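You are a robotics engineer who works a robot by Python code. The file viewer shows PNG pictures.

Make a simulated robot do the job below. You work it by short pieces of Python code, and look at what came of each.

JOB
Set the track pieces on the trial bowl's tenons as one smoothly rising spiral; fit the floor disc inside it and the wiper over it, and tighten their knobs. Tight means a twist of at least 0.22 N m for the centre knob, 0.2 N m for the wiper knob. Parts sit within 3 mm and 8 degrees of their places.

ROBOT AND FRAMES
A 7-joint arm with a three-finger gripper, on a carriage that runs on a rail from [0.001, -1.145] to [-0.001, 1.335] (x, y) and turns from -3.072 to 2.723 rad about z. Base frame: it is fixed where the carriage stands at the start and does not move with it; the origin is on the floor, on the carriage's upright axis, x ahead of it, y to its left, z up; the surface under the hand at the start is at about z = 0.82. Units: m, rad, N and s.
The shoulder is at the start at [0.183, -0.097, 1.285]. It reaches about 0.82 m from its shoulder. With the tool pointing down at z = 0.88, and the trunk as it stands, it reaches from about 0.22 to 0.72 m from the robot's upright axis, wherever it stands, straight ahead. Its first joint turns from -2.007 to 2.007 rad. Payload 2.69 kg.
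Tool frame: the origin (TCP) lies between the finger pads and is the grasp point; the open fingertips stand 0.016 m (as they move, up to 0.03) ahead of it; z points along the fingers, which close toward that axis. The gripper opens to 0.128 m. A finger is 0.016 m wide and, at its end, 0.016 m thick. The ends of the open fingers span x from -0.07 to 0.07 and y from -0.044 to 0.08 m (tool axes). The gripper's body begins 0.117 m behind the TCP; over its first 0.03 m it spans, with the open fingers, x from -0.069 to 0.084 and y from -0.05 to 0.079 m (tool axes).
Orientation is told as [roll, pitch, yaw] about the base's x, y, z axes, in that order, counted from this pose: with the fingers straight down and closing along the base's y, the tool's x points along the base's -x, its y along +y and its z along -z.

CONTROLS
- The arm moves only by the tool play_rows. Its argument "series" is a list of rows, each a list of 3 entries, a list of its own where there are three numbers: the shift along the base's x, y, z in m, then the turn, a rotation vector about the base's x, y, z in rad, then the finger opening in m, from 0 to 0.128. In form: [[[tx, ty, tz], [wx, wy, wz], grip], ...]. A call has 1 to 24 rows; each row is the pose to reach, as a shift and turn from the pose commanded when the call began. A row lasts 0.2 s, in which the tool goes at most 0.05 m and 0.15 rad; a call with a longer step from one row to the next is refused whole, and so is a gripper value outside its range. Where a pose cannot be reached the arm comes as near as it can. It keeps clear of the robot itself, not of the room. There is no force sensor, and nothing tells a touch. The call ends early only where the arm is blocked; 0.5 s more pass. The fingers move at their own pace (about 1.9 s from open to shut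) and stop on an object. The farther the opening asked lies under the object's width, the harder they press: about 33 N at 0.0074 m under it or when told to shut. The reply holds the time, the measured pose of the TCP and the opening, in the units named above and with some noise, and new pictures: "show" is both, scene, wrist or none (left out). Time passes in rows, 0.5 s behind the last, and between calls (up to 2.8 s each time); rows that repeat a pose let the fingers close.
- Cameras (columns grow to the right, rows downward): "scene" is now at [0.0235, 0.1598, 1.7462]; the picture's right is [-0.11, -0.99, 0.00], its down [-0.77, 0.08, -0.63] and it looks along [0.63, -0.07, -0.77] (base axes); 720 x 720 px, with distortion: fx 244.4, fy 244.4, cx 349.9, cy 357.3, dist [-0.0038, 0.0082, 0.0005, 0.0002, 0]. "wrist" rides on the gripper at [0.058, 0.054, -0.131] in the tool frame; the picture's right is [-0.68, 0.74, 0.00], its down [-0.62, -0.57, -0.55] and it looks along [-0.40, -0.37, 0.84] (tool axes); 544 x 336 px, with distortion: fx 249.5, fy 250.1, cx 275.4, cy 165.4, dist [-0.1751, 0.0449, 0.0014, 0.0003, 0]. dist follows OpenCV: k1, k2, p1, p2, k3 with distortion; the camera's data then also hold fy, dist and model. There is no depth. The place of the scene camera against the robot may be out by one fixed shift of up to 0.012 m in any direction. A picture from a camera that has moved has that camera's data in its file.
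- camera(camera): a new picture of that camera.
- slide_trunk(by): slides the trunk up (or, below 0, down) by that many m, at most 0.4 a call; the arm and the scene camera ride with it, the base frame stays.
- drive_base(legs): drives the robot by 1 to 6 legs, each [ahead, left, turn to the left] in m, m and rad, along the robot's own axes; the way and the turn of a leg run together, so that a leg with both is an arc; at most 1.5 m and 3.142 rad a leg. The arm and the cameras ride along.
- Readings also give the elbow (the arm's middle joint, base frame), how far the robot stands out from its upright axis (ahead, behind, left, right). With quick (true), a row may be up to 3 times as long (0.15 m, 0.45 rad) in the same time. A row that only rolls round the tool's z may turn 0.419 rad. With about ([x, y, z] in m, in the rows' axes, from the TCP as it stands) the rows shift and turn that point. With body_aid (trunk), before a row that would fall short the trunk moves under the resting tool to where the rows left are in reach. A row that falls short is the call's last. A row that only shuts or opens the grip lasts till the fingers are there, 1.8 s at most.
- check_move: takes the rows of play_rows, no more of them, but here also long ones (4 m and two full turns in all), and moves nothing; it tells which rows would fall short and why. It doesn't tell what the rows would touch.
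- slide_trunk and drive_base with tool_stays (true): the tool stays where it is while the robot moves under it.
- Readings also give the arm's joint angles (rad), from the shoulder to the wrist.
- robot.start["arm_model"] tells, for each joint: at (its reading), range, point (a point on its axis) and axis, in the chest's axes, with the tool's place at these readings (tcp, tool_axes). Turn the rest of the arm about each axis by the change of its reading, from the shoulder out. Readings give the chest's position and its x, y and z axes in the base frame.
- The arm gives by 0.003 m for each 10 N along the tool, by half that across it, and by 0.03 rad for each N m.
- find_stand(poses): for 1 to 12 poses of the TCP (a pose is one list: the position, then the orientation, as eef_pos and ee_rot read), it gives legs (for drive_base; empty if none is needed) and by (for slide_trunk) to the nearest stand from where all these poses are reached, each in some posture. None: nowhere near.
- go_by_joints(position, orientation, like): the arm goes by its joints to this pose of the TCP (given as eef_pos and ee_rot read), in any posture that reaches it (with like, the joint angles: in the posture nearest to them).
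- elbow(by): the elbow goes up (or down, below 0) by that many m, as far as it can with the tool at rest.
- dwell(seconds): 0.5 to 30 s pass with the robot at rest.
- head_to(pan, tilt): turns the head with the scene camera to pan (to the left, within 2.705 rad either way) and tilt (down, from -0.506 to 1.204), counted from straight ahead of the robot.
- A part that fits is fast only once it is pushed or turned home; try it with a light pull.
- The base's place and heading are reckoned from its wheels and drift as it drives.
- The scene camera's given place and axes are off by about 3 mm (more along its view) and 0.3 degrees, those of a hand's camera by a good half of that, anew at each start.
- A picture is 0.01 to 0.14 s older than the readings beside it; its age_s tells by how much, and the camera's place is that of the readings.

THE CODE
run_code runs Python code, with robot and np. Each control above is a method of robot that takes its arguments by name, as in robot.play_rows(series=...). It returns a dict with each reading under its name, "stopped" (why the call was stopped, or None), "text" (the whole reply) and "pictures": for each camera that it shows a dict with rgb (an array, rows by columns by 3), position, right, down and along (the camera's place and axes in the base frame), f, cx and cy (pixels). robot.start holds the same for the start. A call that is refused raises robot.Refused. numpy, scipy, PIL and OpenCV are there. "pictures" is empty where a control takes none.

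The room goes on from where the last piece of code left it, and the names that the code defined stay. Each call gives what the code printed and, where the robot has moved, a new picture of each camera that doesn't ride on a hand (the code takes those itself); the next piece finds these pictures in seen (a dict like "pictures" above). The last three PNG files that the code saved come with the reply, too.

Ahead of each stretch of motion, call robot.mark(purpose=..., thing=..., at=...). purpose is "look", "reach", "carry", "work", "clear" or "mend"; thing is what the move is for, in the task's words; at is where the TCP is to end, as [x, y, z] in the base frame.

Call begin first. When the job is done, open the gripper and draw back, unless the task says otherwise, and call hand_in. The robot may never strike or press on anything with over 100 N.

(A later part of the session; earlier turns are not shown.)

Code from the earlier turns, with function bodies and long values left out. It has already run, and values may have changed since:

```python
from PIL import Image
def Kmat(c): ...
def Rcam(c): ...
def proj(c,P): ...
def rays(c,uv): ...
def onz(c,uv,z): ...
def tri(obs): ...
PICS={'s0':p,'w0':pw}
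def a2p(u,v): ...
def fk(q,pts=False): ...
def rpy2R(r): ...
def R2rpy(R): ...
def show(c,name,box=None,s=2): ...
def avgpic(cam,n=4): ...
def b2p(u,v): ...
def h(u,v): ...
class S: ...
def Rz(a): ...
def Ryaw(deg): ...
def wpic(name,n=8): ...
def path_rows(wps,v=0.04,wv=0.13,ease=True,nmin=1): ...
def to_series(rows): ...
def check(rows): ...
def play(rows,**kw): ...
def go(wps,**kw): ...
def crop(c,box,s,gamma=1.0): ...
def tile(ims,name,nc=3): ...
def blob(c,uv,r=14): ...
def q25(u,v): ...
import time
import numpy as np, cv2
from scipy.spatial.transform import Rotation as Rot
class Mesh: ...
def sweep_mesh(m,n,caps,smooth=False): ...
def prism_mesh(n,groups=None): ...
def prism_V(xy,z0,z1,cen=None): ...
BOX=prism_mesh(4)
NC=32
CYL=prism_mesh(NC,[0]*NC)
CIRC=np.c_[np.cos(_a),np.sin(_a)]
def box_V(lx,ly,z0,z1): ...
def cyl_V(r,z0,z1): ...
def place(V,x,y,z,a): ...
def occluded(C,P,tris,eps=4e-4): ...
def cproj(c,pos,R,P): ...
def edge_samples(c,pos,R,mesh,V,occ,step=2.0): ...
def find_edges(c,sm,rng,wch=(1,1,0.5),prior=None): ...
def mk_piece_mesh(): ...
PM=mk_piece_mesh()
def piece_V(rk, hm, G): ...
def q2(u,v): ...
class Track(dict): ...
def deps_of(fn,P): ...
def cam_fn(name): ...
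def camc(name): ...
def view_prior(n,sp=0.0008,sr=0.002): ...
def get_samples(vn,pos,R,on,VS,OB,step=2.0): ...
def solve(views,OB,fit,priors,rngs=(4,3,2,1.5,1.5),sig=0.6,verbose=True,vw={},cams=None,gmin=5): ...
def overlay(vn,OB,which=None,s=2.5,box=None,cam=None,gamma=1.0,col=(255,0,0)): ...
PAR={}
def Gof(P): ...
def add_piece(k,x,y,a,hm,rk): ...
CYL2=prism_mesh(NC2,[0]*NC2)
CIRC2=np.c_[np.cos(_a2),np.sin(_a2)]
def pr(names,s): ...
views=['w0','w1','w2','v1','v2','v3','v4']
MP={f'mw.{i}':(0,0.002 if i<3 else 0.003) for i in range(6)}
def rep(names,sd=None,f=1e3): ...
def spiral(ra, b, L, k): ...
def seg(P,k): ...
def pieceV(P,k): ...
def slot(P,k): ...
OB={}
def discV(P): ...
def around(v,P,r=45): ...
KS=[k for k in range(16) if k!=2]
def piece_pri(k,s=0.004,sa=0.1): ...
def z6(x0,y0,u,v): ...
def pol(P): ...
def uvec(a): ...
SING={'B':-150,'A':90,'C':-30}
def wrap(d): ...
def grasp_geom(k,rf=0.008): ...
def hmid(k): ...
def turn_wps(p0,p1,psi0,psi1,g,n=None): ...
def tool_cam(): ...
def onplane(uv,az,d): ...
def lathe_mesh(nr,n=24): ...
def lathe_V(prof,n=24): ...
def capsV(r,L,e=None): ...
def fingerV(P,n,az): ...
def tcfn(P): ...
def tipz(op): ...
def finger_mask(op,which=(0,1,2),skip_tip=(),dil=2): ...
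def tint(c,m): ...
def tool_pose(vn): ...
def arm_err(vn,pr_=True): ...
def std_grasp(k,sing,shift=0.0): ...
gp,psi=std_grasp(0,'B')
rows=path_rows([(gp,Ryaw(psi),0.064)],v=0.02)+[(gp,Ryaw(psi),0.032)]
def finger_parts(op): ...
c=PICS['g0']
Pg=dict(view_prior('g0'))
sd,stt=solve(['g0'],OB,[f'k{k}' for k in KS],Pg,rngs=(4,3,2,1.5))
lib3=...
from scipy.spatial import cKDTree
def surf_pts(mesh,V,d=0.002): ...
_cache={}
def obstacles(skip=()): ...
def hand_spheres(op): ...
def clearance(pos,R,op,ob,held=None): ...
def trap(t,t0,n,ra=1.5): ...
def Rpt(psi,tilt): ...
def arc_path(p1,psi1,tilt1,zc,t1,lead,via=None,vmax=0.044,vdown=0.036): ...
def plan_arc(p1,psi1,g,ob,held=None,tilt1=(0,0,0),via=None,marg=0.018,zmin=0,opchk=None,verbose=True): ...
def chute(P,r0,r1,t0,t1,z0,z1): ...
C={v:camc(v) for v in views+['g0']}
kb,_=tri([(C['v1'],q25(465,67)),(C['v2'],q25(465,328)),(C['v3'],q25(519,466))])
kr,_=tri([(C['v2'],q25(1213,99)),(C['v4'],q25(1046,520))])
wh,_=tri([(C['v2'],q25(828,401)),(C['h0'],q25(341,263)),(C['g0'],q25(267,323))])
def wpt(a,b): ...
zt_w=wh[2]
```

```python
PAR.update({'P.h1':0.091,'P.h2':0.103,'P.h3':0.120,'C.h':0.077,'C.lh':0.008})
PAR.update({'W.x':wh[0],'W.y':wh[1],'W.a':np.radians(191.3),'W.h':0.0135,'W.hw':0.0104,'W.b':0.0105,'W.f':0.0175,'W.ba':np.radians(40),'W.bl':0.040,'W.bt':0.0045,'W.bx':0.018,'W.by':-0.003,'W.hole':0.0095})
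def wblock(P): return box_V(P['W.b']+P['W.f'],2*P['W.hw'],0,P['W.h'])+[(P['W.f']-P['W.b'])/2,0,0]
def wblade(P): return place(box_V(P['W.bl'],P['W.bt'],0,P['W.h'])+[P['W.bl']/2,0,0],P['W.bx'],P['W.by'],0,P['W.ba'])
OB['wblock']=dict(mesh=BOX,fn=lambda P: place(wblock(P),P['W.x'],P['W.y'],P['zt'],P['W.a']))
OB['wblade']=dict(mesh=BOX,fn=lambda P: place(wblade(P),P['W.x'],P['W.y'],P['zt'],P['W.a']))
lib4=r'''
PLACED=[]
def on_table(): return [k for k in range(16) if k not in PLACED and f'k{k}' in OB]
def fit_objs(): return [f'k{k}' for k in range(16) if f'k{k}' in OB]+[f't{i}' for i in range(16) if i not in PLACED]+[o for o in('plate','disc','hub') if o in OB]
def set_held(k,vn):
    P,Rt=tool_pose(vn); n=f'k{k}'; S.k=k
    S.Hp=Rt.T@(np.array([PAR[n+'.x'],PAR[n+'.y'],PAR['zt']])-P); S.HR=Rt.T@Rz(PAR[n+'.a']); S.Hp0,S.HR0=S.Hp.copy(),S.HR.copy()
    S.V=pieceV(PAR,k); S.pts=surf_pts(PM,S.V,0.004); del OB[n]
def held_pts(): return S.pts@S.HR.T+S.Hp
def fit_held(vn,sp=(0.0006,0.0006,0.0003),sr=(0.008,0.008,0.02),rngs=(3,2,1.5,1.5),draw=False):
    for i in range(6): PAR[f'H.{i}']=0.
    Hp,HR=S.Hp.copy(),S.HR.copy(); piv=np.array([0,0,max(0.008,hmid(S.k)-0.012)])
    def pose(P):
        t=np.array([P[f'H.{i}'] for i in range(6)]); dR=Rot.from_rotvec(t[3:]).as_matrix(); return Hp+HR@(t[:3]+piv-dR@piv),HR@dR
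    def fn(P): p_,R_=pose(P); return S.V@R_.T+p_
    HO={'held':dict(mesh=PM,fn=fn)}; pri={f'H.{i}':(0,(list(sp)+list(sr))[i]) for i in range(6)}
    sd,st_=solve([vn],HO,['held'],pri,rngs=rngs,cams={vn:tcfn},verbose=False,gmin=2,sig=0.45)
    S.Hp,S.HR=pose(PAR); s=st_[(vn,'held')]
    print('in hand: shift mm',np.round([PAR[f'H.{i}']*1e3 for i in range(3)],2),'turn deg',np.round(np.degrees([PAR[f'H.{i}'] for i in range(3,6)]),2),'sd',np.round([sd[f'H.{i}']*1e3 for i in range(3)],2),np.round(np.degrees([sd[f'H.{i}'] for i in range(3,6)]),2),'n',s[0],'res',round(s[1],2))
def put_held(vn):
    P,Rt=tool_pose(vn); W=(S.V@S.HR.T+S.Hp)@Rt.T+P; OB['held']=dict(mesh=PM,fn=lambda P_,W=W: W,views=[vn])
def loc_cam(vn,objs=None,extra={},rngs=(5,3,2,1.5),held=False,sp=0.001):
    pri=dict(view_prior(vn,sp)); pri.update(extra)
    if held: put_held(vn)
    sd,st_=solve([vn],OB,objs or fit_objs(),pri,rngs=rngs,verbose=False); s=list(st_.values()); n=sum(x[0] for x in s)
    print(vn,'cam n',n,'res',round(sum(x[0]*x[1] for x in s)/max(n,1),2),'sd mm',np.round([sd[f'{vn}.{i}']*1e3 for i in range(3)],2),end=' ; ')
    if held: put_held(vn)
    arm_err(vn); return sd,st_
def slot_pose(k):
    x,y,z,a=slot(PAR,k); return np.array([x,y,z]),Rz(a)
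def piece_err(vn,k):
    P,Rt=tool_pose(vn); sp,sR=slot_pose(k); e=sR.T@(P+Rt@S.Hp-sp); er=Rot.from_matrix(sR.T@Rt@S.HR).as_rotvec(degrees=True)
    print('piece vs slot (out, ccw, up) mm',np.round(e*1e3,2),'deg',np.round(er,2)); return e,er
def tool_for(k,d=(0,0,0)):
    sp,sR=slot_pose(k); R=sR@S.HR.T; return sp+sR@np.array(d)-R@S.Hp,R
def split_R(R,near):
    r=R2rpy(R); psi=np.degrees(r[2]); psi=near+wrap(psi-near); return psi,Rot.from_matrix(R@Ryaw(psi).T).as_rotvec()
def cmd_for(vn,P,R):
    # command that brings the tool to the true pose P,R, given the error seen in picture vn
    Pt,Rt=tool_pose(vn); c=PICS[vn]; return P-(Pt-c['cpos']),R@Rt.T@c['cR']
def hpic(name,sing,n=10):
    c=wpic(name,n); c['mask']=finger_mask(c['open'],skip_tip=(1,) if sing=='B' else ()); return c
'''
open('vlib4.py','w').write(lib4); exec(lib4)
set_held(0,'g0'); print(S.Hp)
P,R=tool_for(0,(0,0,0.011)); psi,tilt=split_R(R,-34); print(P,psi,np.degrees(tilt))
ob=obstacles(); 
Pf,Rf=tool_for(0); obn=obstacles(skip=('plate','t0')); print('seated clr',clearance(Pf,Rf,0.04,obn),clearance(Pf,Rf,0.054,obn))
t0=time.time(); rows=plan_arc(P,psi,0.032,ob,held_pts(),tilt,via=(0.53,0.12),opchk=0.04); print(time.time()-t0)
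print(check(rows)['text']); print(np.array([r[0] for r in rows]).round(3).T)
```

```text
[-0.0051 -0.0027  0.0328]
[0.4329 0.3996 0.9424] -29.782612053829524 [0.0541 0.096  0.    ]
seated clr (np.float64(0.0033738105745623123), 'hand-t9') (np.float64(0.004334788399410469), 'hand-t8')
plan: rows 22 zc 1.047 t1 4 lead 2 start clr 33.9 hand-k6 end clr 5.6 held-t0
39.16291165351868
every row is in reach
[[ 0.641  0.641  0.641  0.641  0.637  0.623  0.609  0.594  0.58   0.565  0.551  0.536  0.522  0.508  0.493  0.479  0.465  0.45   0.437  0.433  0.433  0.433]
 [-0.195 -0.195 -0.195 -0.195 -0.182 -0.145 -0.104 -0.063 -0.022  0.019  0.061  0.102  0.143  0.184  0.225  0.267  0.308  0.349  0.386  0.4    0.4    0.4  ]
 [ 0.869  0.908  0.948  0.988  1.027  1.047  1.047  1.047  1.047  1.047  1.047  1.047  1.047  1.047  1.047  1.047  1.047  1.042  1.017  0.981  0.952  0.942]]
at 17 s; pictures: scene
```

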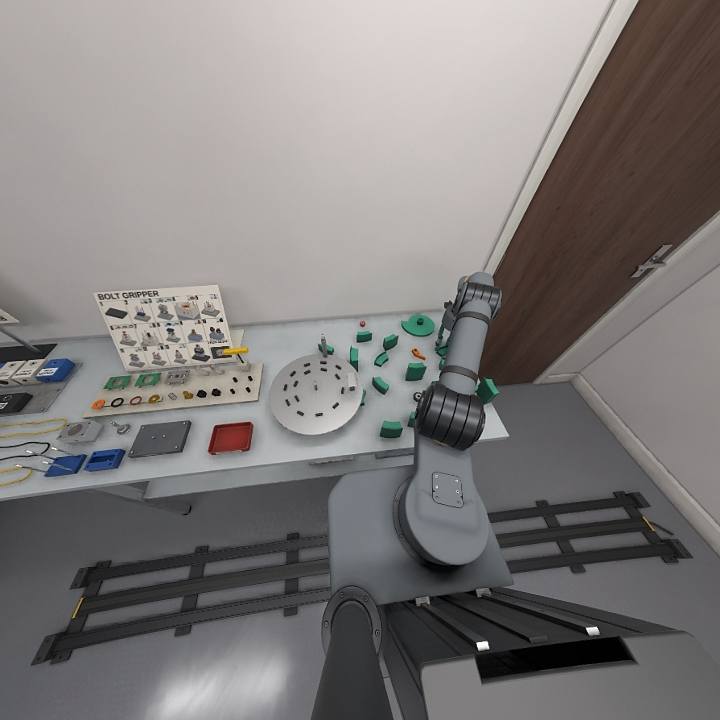

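```python
robot.mark(purpose='carry',thing='lowest track piece',at=[float(x) for x in Pf])
play(rows); S.psi=psi
c=hpic('a0','B'); fit_held('a0'); loc_cam('a0',held=True); piece_err('a0',0)
Image.fromarray(overlay('a0',OB)).save('a.png'); tile([overlay('a0',OB,s=7,box=(210,80,340,200),gamma=0.7),crop(c,(210,80,340,200),7)],'b.png')
```

```text
t 21.3 pos [0.4336, 0.4022, 0.9407] err mm [ 0.7  2.6 -1.7] rot err deg [ 0.1 -0.  -0.2] open 0.0397 q [-0.442, -0.344, 0.513, 2.051, -0.168, 0.67, 1.133] chest z 1.1649
in hand: shift mm [ 0.1  0.  -0.2] turn deg [ 0.02 -0.55  0.24] sd [0.14 0.17 0.25] [0.42 0.19 0.4 ] n 97 res 0.09
a0 cam n 948 res 0.17 sd mm [0.14 0.09 0.12] ; a0 true-cmd mm [ 1.94  3.41 -1.7 ] deg [ 0.12 -0.   -0.16]  eef-true [-1.3 -0.8 -0. ]
piece vs slot (out, ccw, up) mm [ 2.49 -3.23  9.09] deg [-0.04 -0.66  0.08]
at 21 s; pictures: scene, a.png, b.png
```

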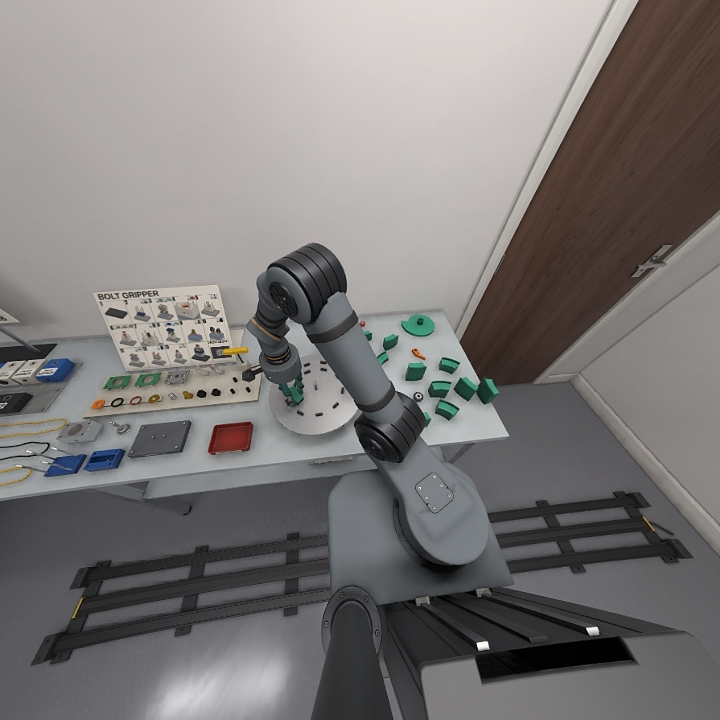

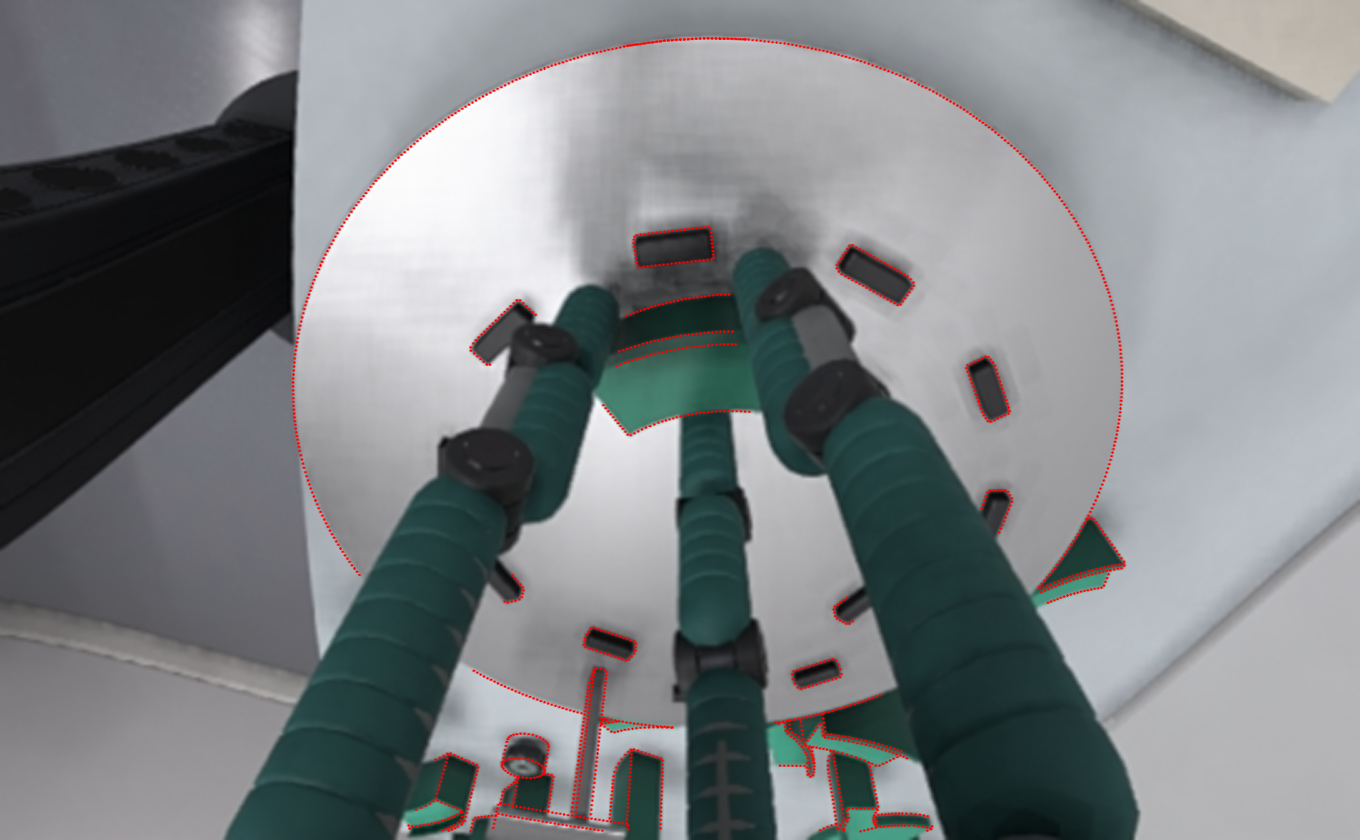

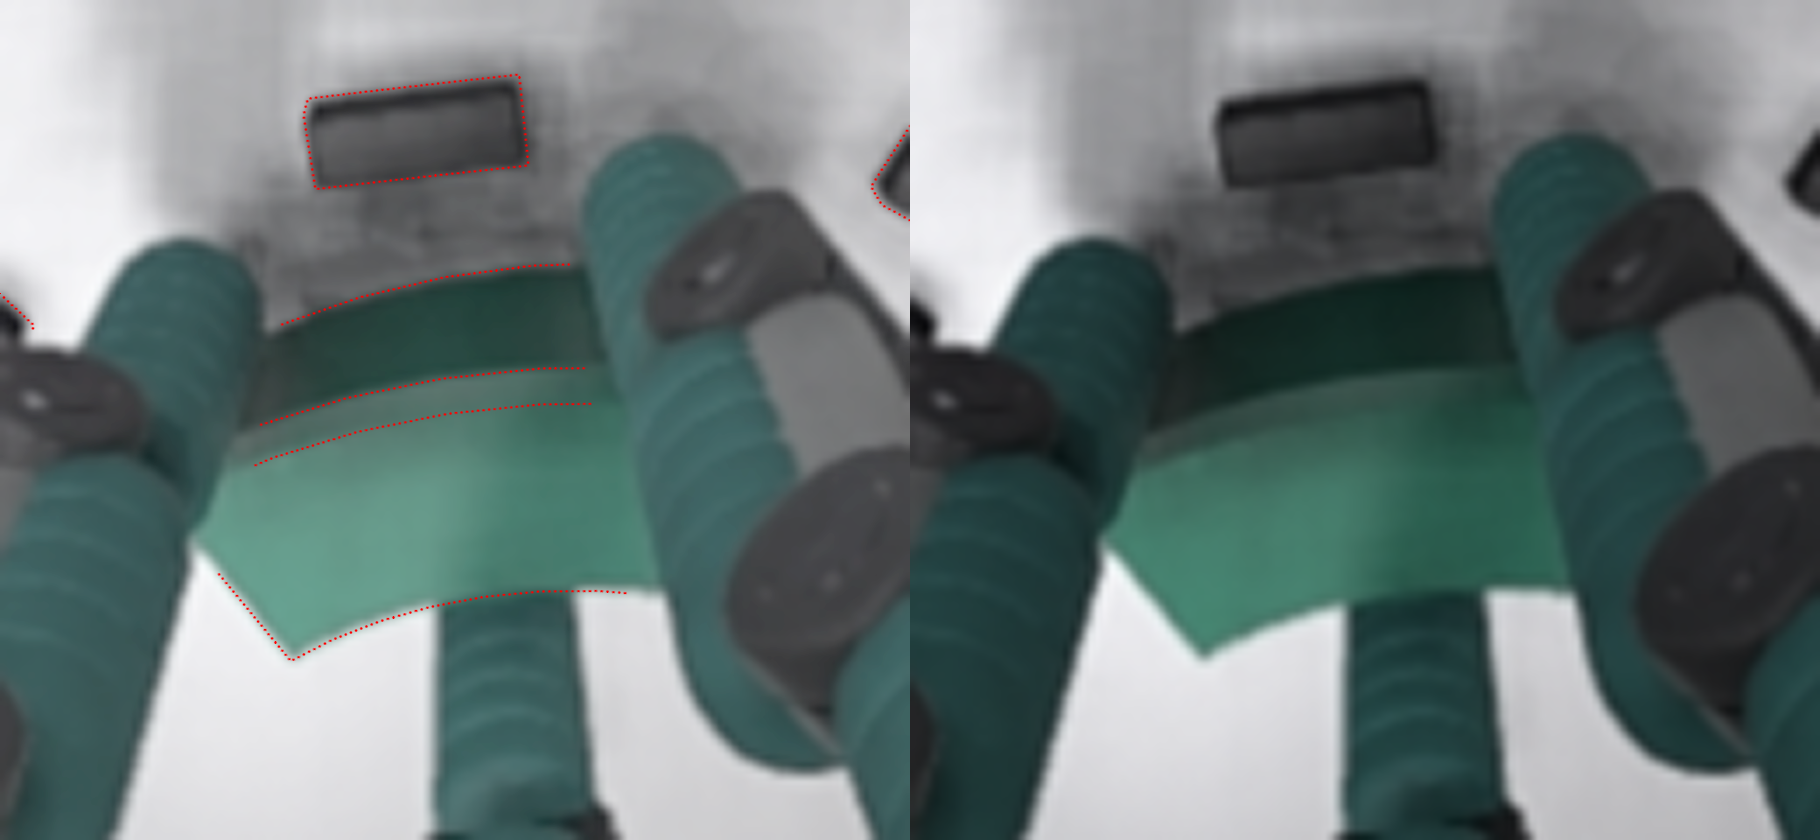

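```python
c=hpic('a0b','B'); print(c['position'],PICS['a0']['position'],c['age_s'],PICS['a0']['age_s'])
loc_cam('a0b',held=True); piece_err('a0b',0)
def global_ba(vs,extra={},rngs=(2,1.5,1.5)):
    Pq={}
    Pq.update(pr(['T.l','T.w','T.h','B.x','B.y','B.z','B.R','S.ra','S.p','S.L'],0.003)); Pq.update(pr(['S.a0'],0.1)); Pq['zt']=(0.82,0.003); Pq['bias']=(0,0.2); Pq.update(MP)
    Pq.update(pr(['G.w','G.lh','G.rise','G.h0','G.gap','G.lt','D.x','D.y','D.r','D.h','D.hr','D.hh'],0.003)); Pq.update(pr(['D.a'],0.1))
    for k in on_table(): Pq.update(piece_pri(k))
    for v in vs: Pq.update(view_prior(v))
    if 'w0' in vs: Pq.update(view_prior('w0',0.002,0.004))
    Pq.update(extra)
    sd,_=solve(vs,OB,fit_objs(),Pq,rngs=rngs); rep([k for k in Pq if k[0] in 'GTBzSDb' or k[:2] in('mw',)],sd)
PAR['G.d']=0.0
for v in('g0','h0'): PICS[v]['mask']=PICS[v]['mask']|np.pad(np.ones((120,130),bool),((80,136),(210,204)))
views+=['g0','a0b']
global_ba(views)
for v in views[2:]: arm_err(v)
fit_held('a0b'); piece_err('a0b',0)
```

```text
[0.4108 0.4792 1.0718] [0.4108 0.4792 1.0718] 0.038 0.038
a0b cam n 949 res 0.17 sd mm [0.14 0.09 0.12] ; a0b true-cmd mm [ 1.93  3.42 -1.7 ] deg [ 0.12 -0.01 -0.16]  eef-true [-1.3 -0.8 -0. ]
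piece vs slot (out, ccw, up) mm [ 2.49 -3.23  9.09] deg [-0.04 -0.66  0.08]
w0 n 388 med res 0.1 | w1 n 535 med res 0.12 | w2 n 631 med res 0.11 | v1 n 902 med res 0.1 | v2 n 1420 med res 0.11 | v3 n 1388 med res 0.11 | v4 n 1521 med res 0.12 | h0 n 985 med res 0.1 | g0 n 641 med res 0.09 | a0b n 951 med res 0.14 | 
T.l=21.40±0.13  T.w=7.68±0.08  T.h=5.85±0.18  B.x=466.04±0.62  B.y=331.36±0.59  B.z=898.37±1.48  B.R=155.06±0.21  S.ra=67.95±0.12  S.p=30.97±0.08  S.L=59.95±0.08  S.a0=2443.24±3.34  zt=819.63±1.48  bias=-155.71±12.88  mw.0=0.74±0.51  mw.1=0.88±0.89  mw.2=0.21±1.28  mw.3=-0.84±0.73  mw.4=1.59±0.98  mw.5=-1.87±1.18  G.w=29.62±0.06  G.lh=8.84±0.07  G.rise=4.22±0.01  G.h0=11.86±0.10  G.gap=1.17±0.08  G.lt=3.57±0.06  D.x=807.43±0.59  D.y=-140.83±0.55  D.r=52.11±0.13  D.h=11.84±0.21  D.hr=13.92±0.12  D.hh=33.44±0.29  D.a=1225.87±5.10
w2 true-cmd mm [ 0.89  1.08 -0.67] deg [ 0.05 -0.04 -0.02]  eef-true [-0.3  0.   1.2]
v1 true-cmd mm [ 1.47  1.03 -1.15] deg [ 0.02  0.26 -0.02]  eef-true [ 0.  -1.   1.3]
v2 true-cmd mm [ 1.17  1.11 -1.23] deg [-0.03  0.14  0.19]  eef-true [-2.6 -0.2  0.7]
v3 true-cmd mm [0.72 2.49 0.73] deg [-0.12  0.11  0.21]  eef-true [-0.8 -2.2  0.5]
v4 true-cmd mm [ 1.97  0.5  -2.16] deg [-0.13  0.15  0.16]  eef-true [-1.4 -1.3  0.8]
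h0 true-cmd mm [ 0.29 -0.43 -0.87] deg [ 0.11 -0.06  0.04]  eef-true [-1.2 -1.8  0.3]
g0 true-cmd mm [ 0.56  0.29 -0.54] deg [ 0.08 -0.09  0.1 ]  eef-true [-0.3 -0.3  0.5]
a0b true-cmd mm [ 1.88  3.41 -1.62] deg [ 0.11 -0.02 -0.16]  eef-true [-1.2 -0.8 -0.1]
in hand: shift mm [-0.05  0.07 -0.13] turn deg [-0.02 -0.11  0.08] sd [0.14 0.18 0.25] [0.42 0.19 0.4 ] n 97 res 0.1
piece vs slot (out, ccw, up) mm [ 2.54 -3.14  9.3 ] deg [-0.06 -0.76  0.18]
at 21 s; pictures: none, as the robot has not moved
```

```python
def move_rel(vn,k,d,n=2,g=None):
    P,R=cmd_for(vn,*tool_for(k,d)); return lin_rows(P,R,n,S.g if g is None else g)
def lin_rows(P,R,n,g,P0=None,R0_=None):
    P0=S.pos if P0 is None else P0; R0_=S.R if R0_ is None else R0_; rv=Rot.from_matrix(R@R0_.T).as_rotvec()
    return [(P0+(P-P0)*f,Rot.from_rotvec(rv*f).as_matrix()@R0_,g) for f in np.arange(1,n+1)/n]
play(move_rel('a0b',0,(0,0,0.0085),2))
c=hpic('b0','B'); loc_cam('b0',held=True); piece_err('b0',0)
```

```text
t 22.2 pos [0.432, 0.3999, 0.9408] err mm [ 1.   3.6 -0.7] rot err deg [-0.2 -0.2 -0.1] open 0.0397 q [-0.449, -0.344, 0.508, 2.066, -0.195, 0.663, 1.166] chest z 1.1649
b0 cam n 1015 res 0.14 sd mm [0.13 0.08 0.12] ; b0 true-cmd mm [ 1.69  3.12 -1.82] deg [-0.   -0.16  0.01]  eef-true [-0.7  0.5  1.1]
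piece vs slot (out, ccw, up) mm [-0.28  0.24  8.31] deg [-0.08  0.17  0.17]
at 22 s; pictures: scene
```

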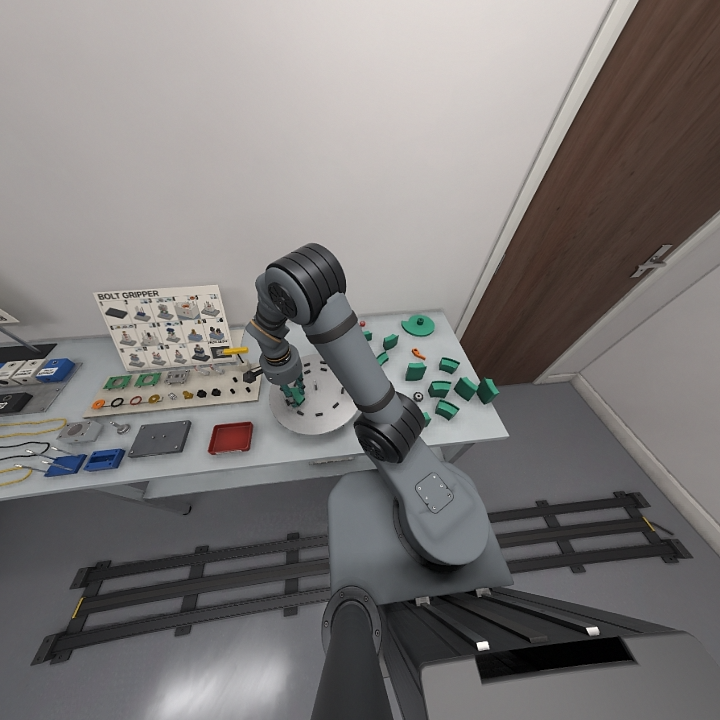

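```python
play(move_rel('b0',0,(0,0,-0.0012),4))
c=hpic('c0','B'); fit_held('c0'); loc_cam('c0',held=True); piece_err('c0',0)
tile([overlay('c0',OB,s=7,box=(210,80,340,200),gamma=0.7),crop(c,(210,80,340,200),7)],'b.png')
```

```text
t 23.3 pos [0.4314, 0.3985, 0.9313] err mm [ 0.2  1.9 -0.7] rot err deg [ 0.  -0.2  0.1] open 0.0397 q [-0.445, -0.346, 0.529, 2.08, -0.18, 0.621, 1.171] chest z 1.1649
in hand: shift mm [-0.02  0.02 -0.07] turn deg [-0.02 -0.01  0.02] sd [0.15 0.18 0.25] [0.42 0.19 0.41] n 96 res 0.09
c0 cam n 970 res 0.13 sd mm [0.12 0.08 0.11] ; c0 true-cmd mm [ 1.38  1.78 -0.64] deg [ 0.07 -0.27  0.16]  eef-true [-1.2  0.1 -0.1]
piece vs slot (out, ccw, up) mm [-1.08  0.78 -0.09] deg [-0.15 -0.03  0.18]
at 23 s; pictures: scene, b.png
```

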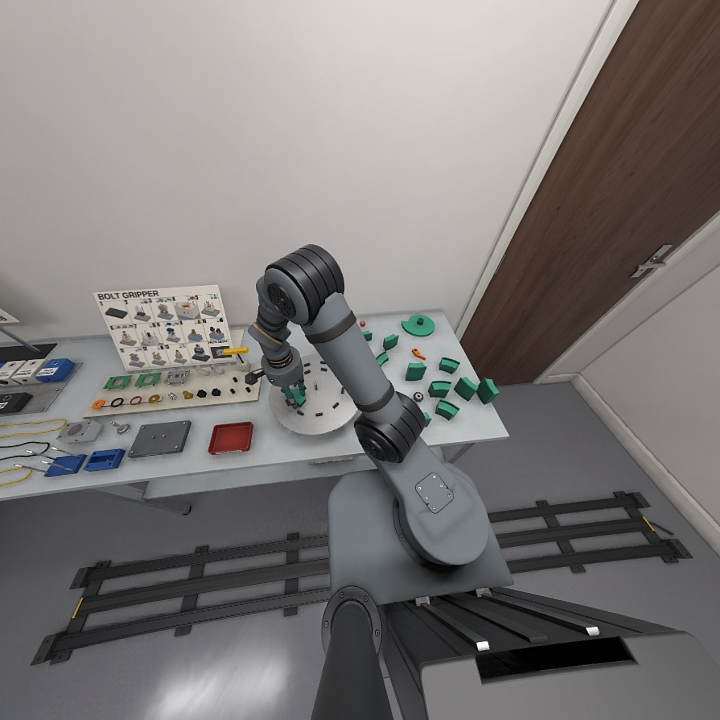

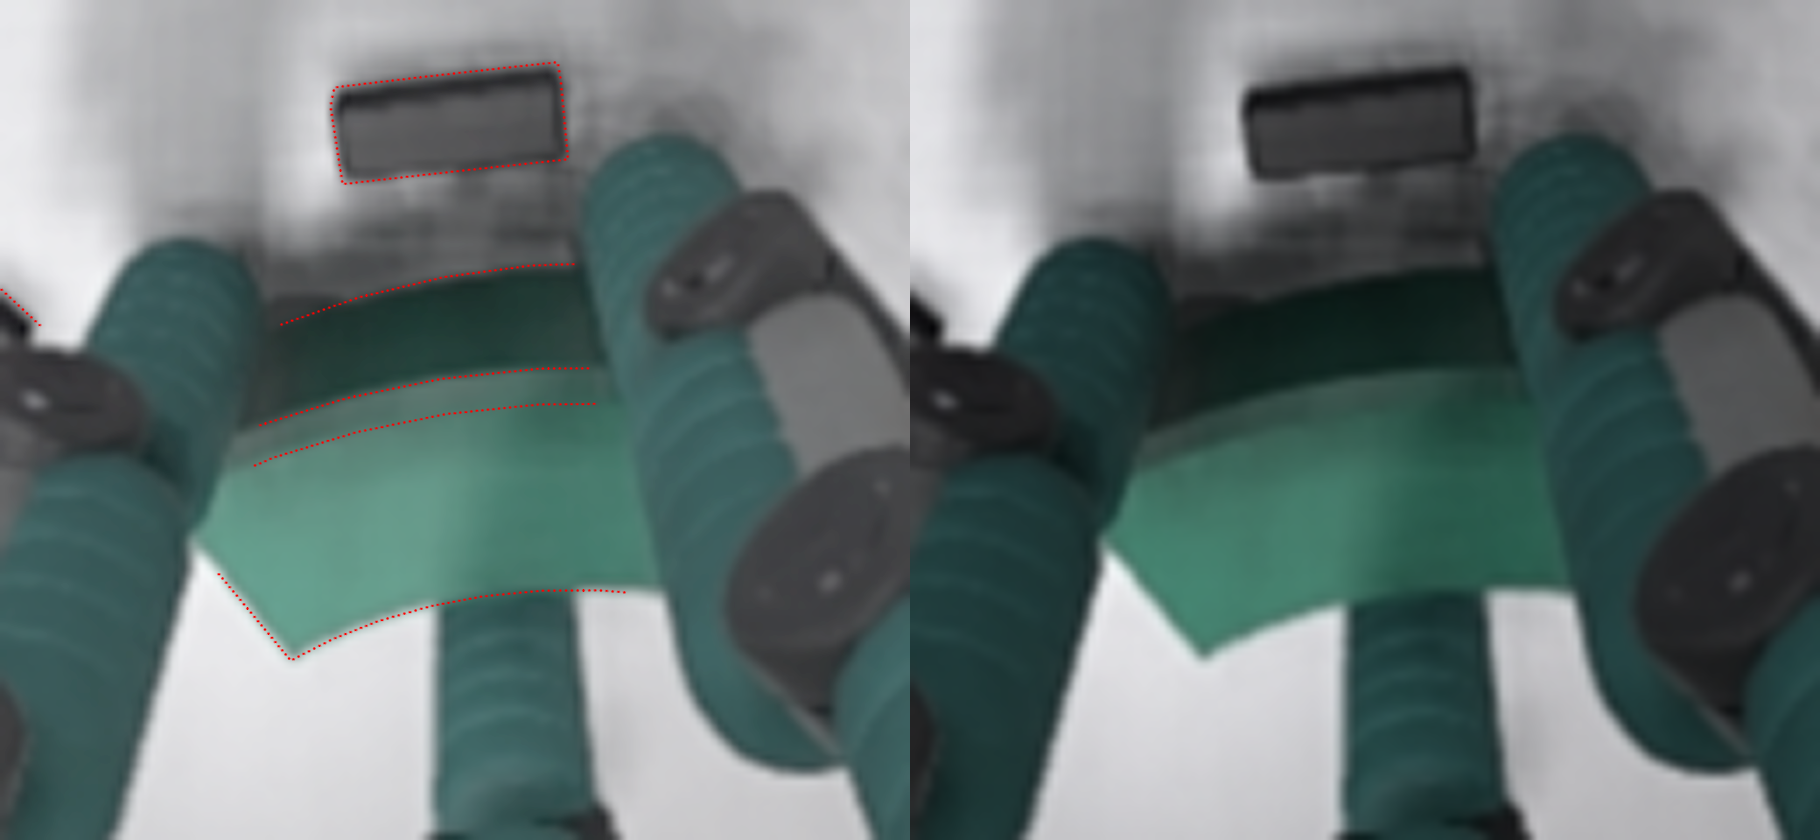

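```python
for v in('w2','v1','v2','v3','v4','h0','g0','a0b','b0','c0'):
    c=PICS[v]; Pk,Rk=fk(c['q']); Pk=Pk+c['chest']; P,Rt=tool_pose(v)
    print(v,'fk-cmd',np.round((Pk-c['cpos'])*1e3,1),'true-cmd',np.round((P-c['cpos'])*1e3,1),'true-fk',np.round((P-Pk)*1e3,1),c['chest'],c['base'],c['q'])
print(S.last['chest axes'])
play(move_rel('c0',0,(0.0001,0,0.0002),2))
c=hpic('d0','B'); loc_cam('d0',held=True); piece_err('d0',0)
```

```text
w2 fk-cmd [0.2 0.2 0.3] true-cmd [ 0.9  1.1 -0.7] true-fk [ 0.7  0.9 -0.9] [0.0003 0.1023 1.1678] [-0.      0.1017  0.005 ] [ 0.663 -0.145  0.232  1.312 -0.635  1.948 -1.152]
v1 fk-cmd [ 0.9  0.2 -0.1] true-cmd [ 1.5  1.  -1.2] true-fk [ 0.6  0.8 -1.1] [0.0006 0.1021 1.1678] [-0.      0.1017  0.005 ] [ 0.368  0.017  0.424  1.759 -0.307  1.127  0.129]
v2 fk-cmd [ 0.5 -0.1 -0.3] true-cmd [ 1.2  1.1 -1.2] true-fk [ 0.7  1.2 -0.9] [0.0005 0.1021 1.1678] [-0.      0.1017  0.005 ] [ 0.131 -0.04   0.379  1.836 -0.295  1.087  0.433]
v3 fk-cmd [0.1 0.7 1.3] true-cmd [0.7 2.5 0.7] true-fk [ 0.6  1.8 -0.5] [0.0004 0.1021 1.1678] [-0.      0.1017  0.005 ] [-0.099 -0.112  0.328  1.681 -0.379  1.339  0.653]
v4 fk-cmd [ 0.8 -0.6 -1.4] true-cmd [ 2.   0.5 -2.2] true-fk [ 1.2  1.1 -0.7] [0.0003 0.1022 1.1678] [-0.      0.1017  0.005 ] [-0.424 -0.188  0.459  1.48  -0.41   1.429  1.021]
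h0 fk-cmd [ 0.3 -0.8  0.3] true-cmd [ 0.3 -0.4 -0.9] true-fk [ 0.   0.4 -1.2] [0.0002 0.1032 1.1654] [-0.      0.1018  0.005 ] [ 0.325  0.197  1.134  0.909 -0.36   1.295  1.494]
g0 fk-cmd [-0.1  0.5 -0. ] true-cmd [ 0.6  0.3 -0.5] true-fk [ 0.7 -0.2 -0.5] [0.0004 0.1029 1.1654] [-0.      0.1017  0.005 ] [ 0.312  0.213  1.232  0.902 -0.323  1.185  1.525]
a0b fk-cmd [ 0.9  3.3 -0.6] true-cmd [ 1.9  3.4 -1.6] true-fk [ 1.   0.1 -1. ] [0.0004 0.1029 1.1649] [-0.      0.1017  0.005 ] [-0.442 -0.344  0.513  2.051 -0.168  0.67   1.133]
b0 fk-cmd [ 0.9  3.3 -0.4] true-cmd [ 1.7  3.1 -1.8] true-fk [ 0.8 -0.2 -1.4] [0.0004 0.103  1.1649] [-0.      0.1017  0.005 ] [-0.449 -0.344  0.508  2.066 -0.195  0.663  1.166]
c0 fk-cmd [0.1 1.9 0.1] true-cmd [ 1.4  1.8 -0.6] true-fk [ 1.3 -0.1 -0.8] [0.0004 0.1033 1.1649] [-0.      0.1018  0.005 ] [-0.445 -0.346  0.529  2.08  -0.18   0.621  1.171]
[[1.0, 0.0002, 0.0], [-0.0002, 1.0, -0.0003], [0.0, 0.0003, 1.0]]
t 24.1 pos [0.4336, 0.3983, 0.9318] err mm [ 2.1  0.2 -0.5] rot err deg [-0.1 -0.1  0.1] open 0.0397 q [-0.447, -0.34, 0.538, 2.063, -0.178, 0.641, 1.164] chest z 1.1649
d0 cam n 972 res 0.14 sd mm [0.12 0.08 0.11] ; d0 true-cmd mm [ 2.05  1.22 -1.29] deg [ 0.03  0.02 -0.02]  eef-true [ 0.  -1.   0.8]
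piece vs slot (out, ccw, up) mm [-0.64 -0.18 -0.46] deg [ 0.28 -0.09 -0.18]
at 24 s; pictures: scene
```

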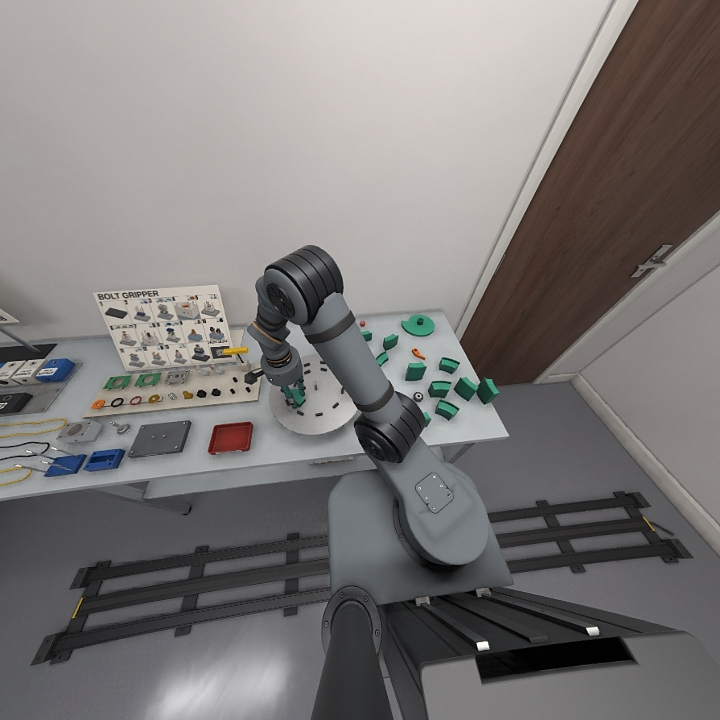

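```python
def clearance(pos,R,op,ob,held=None,far=0.021):
    key=round(op,4)
    if key not in _hs: _hs[key]=hand_spheres(op)
    s=_hs[key]; W=s[:,:3]@R.T+pos; d,i=ob[0].query(W[:-1],distance_upper_bound=far+0.012); d2,i2=ob[0].query(W[-1:],distance_upper_bound=far+0.024)
    d=np.r_[d,d2]-s[:,3]; i=np.r_[i,i2]; j=d.argmin()
    res=[(float(min(d[j],far)),'hand-'+(ob[1][i[j]] if np.isfinite(d[j]) else ''))]
    if held is not None:
        d,i=ob[0].query(held@R.T+pos,distance_upper_bound=far); j=d.argmin(); res.append((float(min(d[j],far)),'held-'+(ob[1][i[j]] if np.isfinite(d[j]) else '')))
    return min(res)
_hs={}
def set_placed(k,e=(0,0,0),er=(0,0,0)):
    n=f'k{k}'; PAR.update({n+'.dx':e[0],n+'.dy':e[1],n+'.dz':0.,n+'.da':np.radians(er[2])}); PLACED.append(k); OB.pop('held',None)
    def fn(P,n=n,k=k): return place(place(pieceV(P,k),P[n+'.dx'],P[n+'.dy'],P[n+'.dz'],P[n+'.da']),*slot(P,k))
    OB[n]=dict(mesh=PM,fn=fn,since=len(PICS)); 
def placed_pri(k,s=0.001): return {f'k{k}.dx':(0,s),f'k{k}.dy':(0,s),f'k{k}.da':(0,0.03)}
ARM0=np.array([0.0008,0.0005,-0.0009])
def near_psi(psi,ref): return ref+wrap(psi-ref)
def reach_rows(gp,psi,tilt=(0,0,0),rel=0.054,pre=0.062,via=None,close=0.031):
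    ob=obstacles(); gp=np.array(gp)-ARM0
    first=[(S.pos.copy(),S.R.copy(),rel)] if rel else []
    rows=plan_arc(gp,psi,pre,obstacles(skip=S.__dict__.get('skip',())),None,tilt,via=via,opchk=pre)
    if rel: rows=[(q,R,rel if (q[2]<S.pos[2]+0.03 and i<3) else pre) for i,(q,R,g) in enumerate(rows)]
    return first+rows+([(rows[-1][0],rows[-1][1],close)] if close else [])
e,er=piece_err('d0',0); set_placed(0,e,er); S.psi=split_R(S.R,S.psi)[0]
gp,psi=std_grasp(1,'B'); print(gp,psi)
t0=time.time(); rows=reach_rows(gp,psi); print(time.time()-t0,len(rows)); print(check(rows)['text']); print(np.array([list(r[0])+[r[2]] for r in rows]).round(3).T)
```

```text
piece vs slot (out, ccw, up) mm [-0.64 -0.18 -0.46] deg [ 0.28 -0.09 -0.18]
[0.6233 0.0777 0.8576] -111.03531372423171
plan: rows 16 zc 1.007 t1 2 lead 2 start clr 1.1 hand-t8 end clr 2.2 hand-k8
6.210049629211426 18
every row is in reach
[[0.432 0.432 0.432 0.437 0.453 0.471 0.49  0.508 0.527 0.546 0.564 0.583 0.601 0.617 0.622 0.622 0.622 0.622]
 [0.398 0.398 0.398 0.39  0.362 0.331 0.3   0.269 0.238 0.206 0.175 0.144 0.113 0.086 0.077 0.077 0.077 0.077]
 [0.932 0.948 0.985 1.007 1.007 1.007 1.007 1.007 1.007 1.007 1.007 0.995 0.965 0.93  0.896 0.868 0.859 0.859]
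 [0.054 0.054 0.062 0.062 0.062 0.062 0.062 0.062 0.062 0.062 0.062 0.062 0.062 0.062 0.062 0.062 0.062 0.031]]
at 24 s; pictures: scene
```

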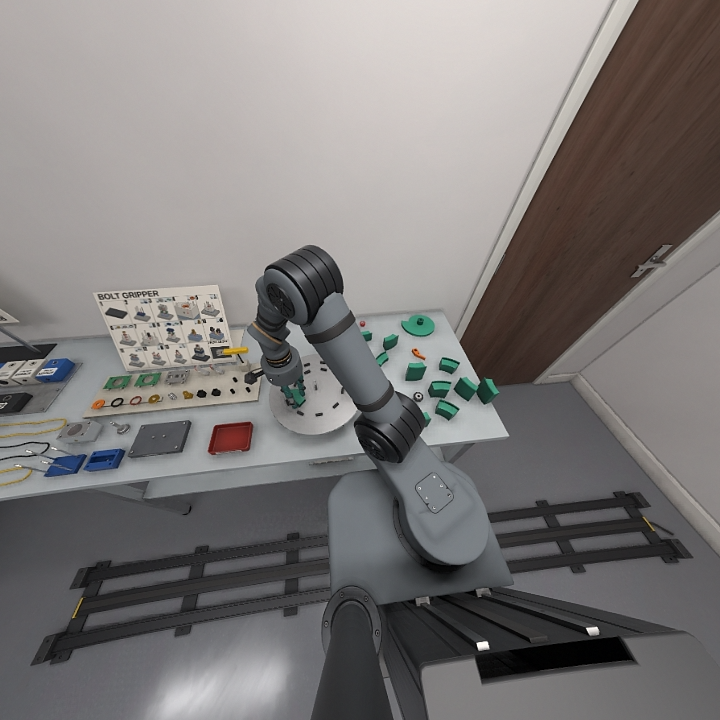

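```python
def grasp_opts(k,sing='B',shifts=(-0.004,-0.002,0,0.002,0.004),pres=(0.056,0.062)):
    ob=obstacles(skip=(f'k{k}',)); obs_=obstacles(skip=(f'k{k}',f't{k}','plate'))
    for sh in shifts:
        gp,psi=std_grasp(k,sing,sh); R=Ryaw(psi); n=f'k{k}'
        Hp=R.T@(np.array([PAR[n+'.x'],PAR[n+'.y'],PAR['zt']])-gp); HR=R.T@Rz(PAR[n+'.a']); sp,sR=slot_pose(k); Rf=sR@HR.T; Pf=sp-Rf@Hp
        a=[min(clearance(gp+[0,0,z],R,p_,ob) for z in np.arange(0,0.1,0.005)) for p_ in pres]
        b=[min(clearance(Pf+[0,0,z],Rf,p_,obs_) for z in np.arange(0,0.1,0.005)) for p_ in(0.041,0.052)]
        print(sing,'shift',sh,'psi',round(psi),'->',round(np.degrees(R2rpy(Rf)[2])),'pick',[(round(x[0]*1e3,1),str(x[1])[5:]) for x in a],'place',[(round(x[0]*1e3,1),str(x[1])[5:]) for x in b])
grasp_opts(1)
```

```text
B shift -0.004 psi -108 -> -75 pick [(10.3, 'k8'), (8.3, 'k8')] place [(1.8, 't10'), (0.4, 't11')]
B shift -0.002 psi -109 -> -77 pick [(7.4, 'k8'), (5.3, 'k8')] place [(1.6, 't10'), (0.2, 't11')]
B shift 0 psi -111 -> -78 pick [(4.6, 'k8'), (2.3, 'k8')] place [(1.5, 't10'), (0.2, 't11')]
B shift 0.002 psi -113 -> -80 pick [(1.9, 'k8'), (-0.6, 'k8')] place [(1.4, 't10'), (0.2, 't11')]
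B shift 0.004 psi -114 -> -81 pick [(-0.5, 'k8'), (-3.4, 'k8')] place [(1.4, 't10'), (0.2, 't10')]
at 24 s; pictures: none, as the robot has not moved
```

```python
def std_grasp(k,sing,shift=0.0):
    off,op,sk=grasp_geom(k); rk=seg(PAR,k)[3]; d=shift/rk   # shift>0: toward the high end
    loc=np.array([(rk+off+sk*shift)*np.cos(-d)-rk,(rk+off+sk*shift)*np.sin(-d),0]); a=PAR[f'k{k}.a']
    zt_=max(0.008 if k==1 else 0.009,hmid(k)-0.020)
    gp=np.array([PAR[f'k{k}.x'],PAR[f'k{k}.y'],PAR['zt']+zt_+0.0305])+Rz(a)@loc
    return gp,wrap(np.degrees(a+sk-d)+SING[sing])
def reach_rows(gp,psi,tilt=(0,0,0),rel=0.052,pre=0.058,via=None,close=0.031):
    gp=np.array(gp)-ARM0
    first=[(S.pos.copy(),S.R.copy(),rel)] if rel else []
    rows=plan_arc(gp,psi,pre,obstacles(),None,tilt,via=via,opchk=pre)
    if rel: rows=[(q,R,rel if (q[2]<S.pos[2]+0.03 and i<3) else pre) for i,(q,R,g) in enumerate(rows)]
    return first+rows+([(rows[-1][0],rows[-1][1],close)] if close else [])
def after_grasp(k,sing,draw=True):
    vn=f'g{k}'; c=hpic(vn,sing); Pg=piece_pri(k,0.002,0.04); old=[PAR[f'k{k}.{a}'] for a in'xya']
    loc_cam(vn,objs=[o for o in fit_objs() if o!=f'k{k}'])
    sd,st_=solve([vn],OB,[f'k{k}'],Pg,rngs=(4,3,2,1.5),verbose=False,gmin=2,sig=0.45)
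    print('piece moved',np.round([(PAR[f'k{k}.{a}']-o_)*1e3 for a,o_ in zip('xy',old)],2),round(np.degrees(PAR[f'k{k}.a']-old[2]),2),'sd',np.round([sd[x]*1e3 for x in Pg],2),st_[(vn,f'k{k}')])
    if draw: tile([overlay(vn,OB,s=2),overlay(vn,OB,s=5.6,box=(210,70,340,190),gamma=0.7)],'g.png')
    set_held(k,vn); S.sing=sing
NAMES=lambda k: f'track piece {k+1} of the spiral'
gp,psi=std_grasp(1,'B',-0.003); rows=reach_rows(gp,psi); print(check(rows)['text'])
robot.mark(purpose='reach',thing=NAMES(1),at=[float(x) for x in gp])
play(rows); S.psi=psi; after_grasp(1,'B')
```

```text
plan: rows 16 zc 1.007 t1 2 lead 2 start clr 1.7 hand-plate end clr 5.5 hand-k1
every row is in reach
t 29.1 pos [0.6208, 0.0813, 0.8576] err mm [ 0.4  1.6 -1.4] rot err deg [ 0.1 -0.   0.1] open 0.0401 q [-0.061, 0.14, 0.911, 1.649, -0.171, 0.675, 1.642] chest z 1.1649
g1 cam n 1234 res 0.15 sd mm [0.05 0.07 0.03] ; g1 true-cmd mm [ 1.38  2.21 -2.28] deg [ 0.12 -0.01  0.06]  eef-true [-1.  -0.6  0.8]
piece moved [1.45 0.76] -0.81 sd [0.08 0.13 6.26] (85, 0.2338492356842812, 53.497059313500976, 96.8)
at 29 s; pictures: scene
```

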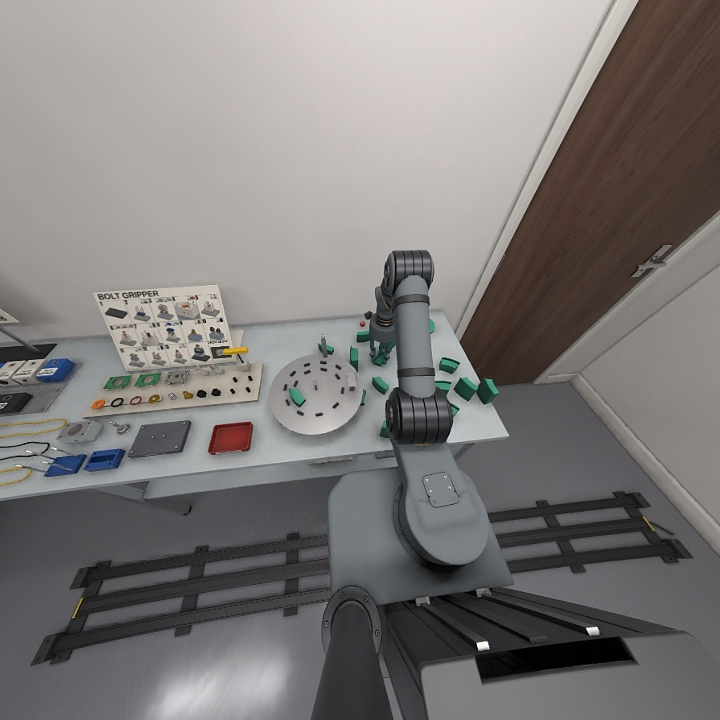

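View /workdir/runs/start0/g.png

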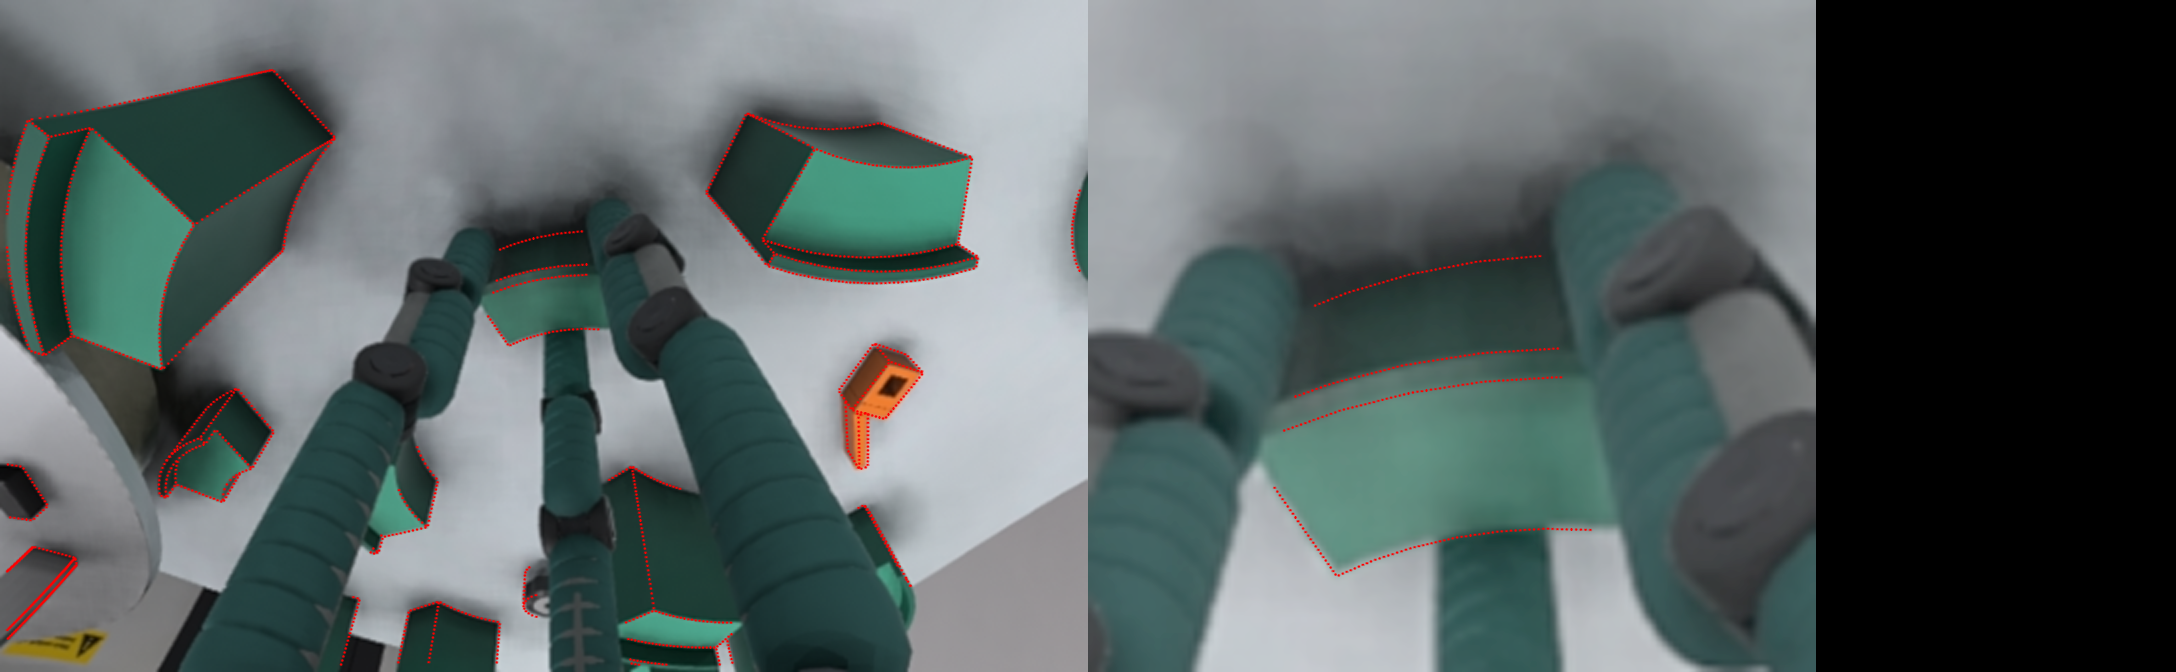

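```python
def tile(ims,name,nc=3):
    rows_=[]
    for i in range(0,len(ims),nc):
        r_=ims[i:i+nc]; hh=max(x.shape[0] for x in r_); rows_.append(np.concatenate([np.pad(x,((0,hh-x.shape[0]),(0,0),(0,0))) for x in r_],1))
    ww=max(x.shape[1] for x in rows_); Image.fromarray(np.concatenate([np.pad(x,((0,0),(0,ww-x.shape[1]),(0,0))) for x in rows_],0)).save(name)
OB['plate']=dict(mesh=CYL2,fn=lambda P: place(prism_V(CIRC2*P['B.R'],P['B.z']-P['B.t'],P['B.z']-1e-5),P['B.x'],P['B.y'],0,0),w=0.3); PAR['B.t']=0.009
sd,_=solve(['g1'],OB,['k2','plate'],dict(piece_pri(2),**pr(['B.t'],0.003)),rngs=(4,3,2,1.5)); rep(['k2.x','k2.y','k2.a','B.t'],sd)
def cmd_for(vn,P,R,al=0.8):
    Pt,Rt=tool_pose(vn); c=PICS[vn]; e=Pt-c['cpos']; return P-(ARM0+al*(e-ARM0)),R@Rt.T@c['cR']
def view_pic(vn,name='a.png'): tile([overlay(vn,OB,s=1.8),overlay(vn,OB,s=5,box=(205,60,345,181),gamma=0.7)],name)
def carry(k,d,near,via=None,**kw):
    P,R=tool_for(k,d); psi,tilt=split_R(R,near); Pf,Rf=tool_for(k)
    rows=plan_arc(P-ARM0,psi,S.g,obstacles(),held_pts(),tilt,via=via,opchk=S.last['opening']); ck=check(rows); print('psi',round(S.psi),'->',round(psi),ck['text'])
    if 'every row' not in ck['text']: raise RuntimeError('reach')
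    robot.mark(purpose='carry',thing=NAMES(k),at=[float(x) for x in Pf])
    play(rows,**kw); S.psi=psi; return look(f'a{k}',k,True)
def look(vn,k,refit=False,nb=True):
    hpic(vn,S.sing)
    if refit: fit_held(vn)
    ex={}
    if nb:
        for j in PLACED: ex.update({f'k{j}.{a}':(PAR[f'k{j}.{a}'],s_) for a,s_ in(('dx',0.0005),('dy',0.0005),('da',0.01))})
    loc_cam(vn,held=True,extra=ex); S.vn=vn; return piece_err(vn,k)
def placed_report():
    print('placed:',' '.join(f"{j}:({PAR[f'k{j}.dx']*1e3:.1f},{PAR[f'k{j}.dy']*1e3:.1f},{np.degrees(PAR[f'k{j}.da']):.1f})" for j in PLACED))
carry(1,(0.003,-0.004,0.011),-78); placed_report(); view_pic('a1')
```

```text
g1 n 124 med res 0.1 | 
k2.x=457.19±0.17  k2.y=183.51±0.09  k2.a=1229.23±3.97  B.t=9.00±3.00
plan: rows 15 zc 1.022 t1 1 lead 2 start clr 15.6 hand-k8 end clr 4.6 held-k0
psi -109 -> -75 every row is in reach
t 32.4 pos [0.4952, 0.4075, 0.9466] err mm [-0.6  0.3 -0.8] rot err deg [ 0.3  0.1 -0.3] open 0.0398 q [-0.475, -0.19, 0.621, 1.798, -0.209, 0.836, 1.756] chest z 1.1652
in hand: shift mm [ 0.51  0.06 -0.36] turn deg [ 0.09 -1.16  0.29] sd [0.14 0.15 0.26] [0.42 0.18 0.4 ] n 101 res 0.14
a1 cam n 1128 res 0.14 sd mm [0.11 0.08 0.11] ; a1 true-cmd mm [ 1.05  1.59 -2.18] deg [ 0.33  0.04 -0.25]  eef-true [-1.6 -1.3  1.4]
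piece vs slot (out, ccw, up) mm [ 4.95 -3.63  9.33] deg [ 0.25 -1.46  0.03]
placed: 0:(0.3,-0.5,0.2)
at 32 s; pictures: scene, a.png
```

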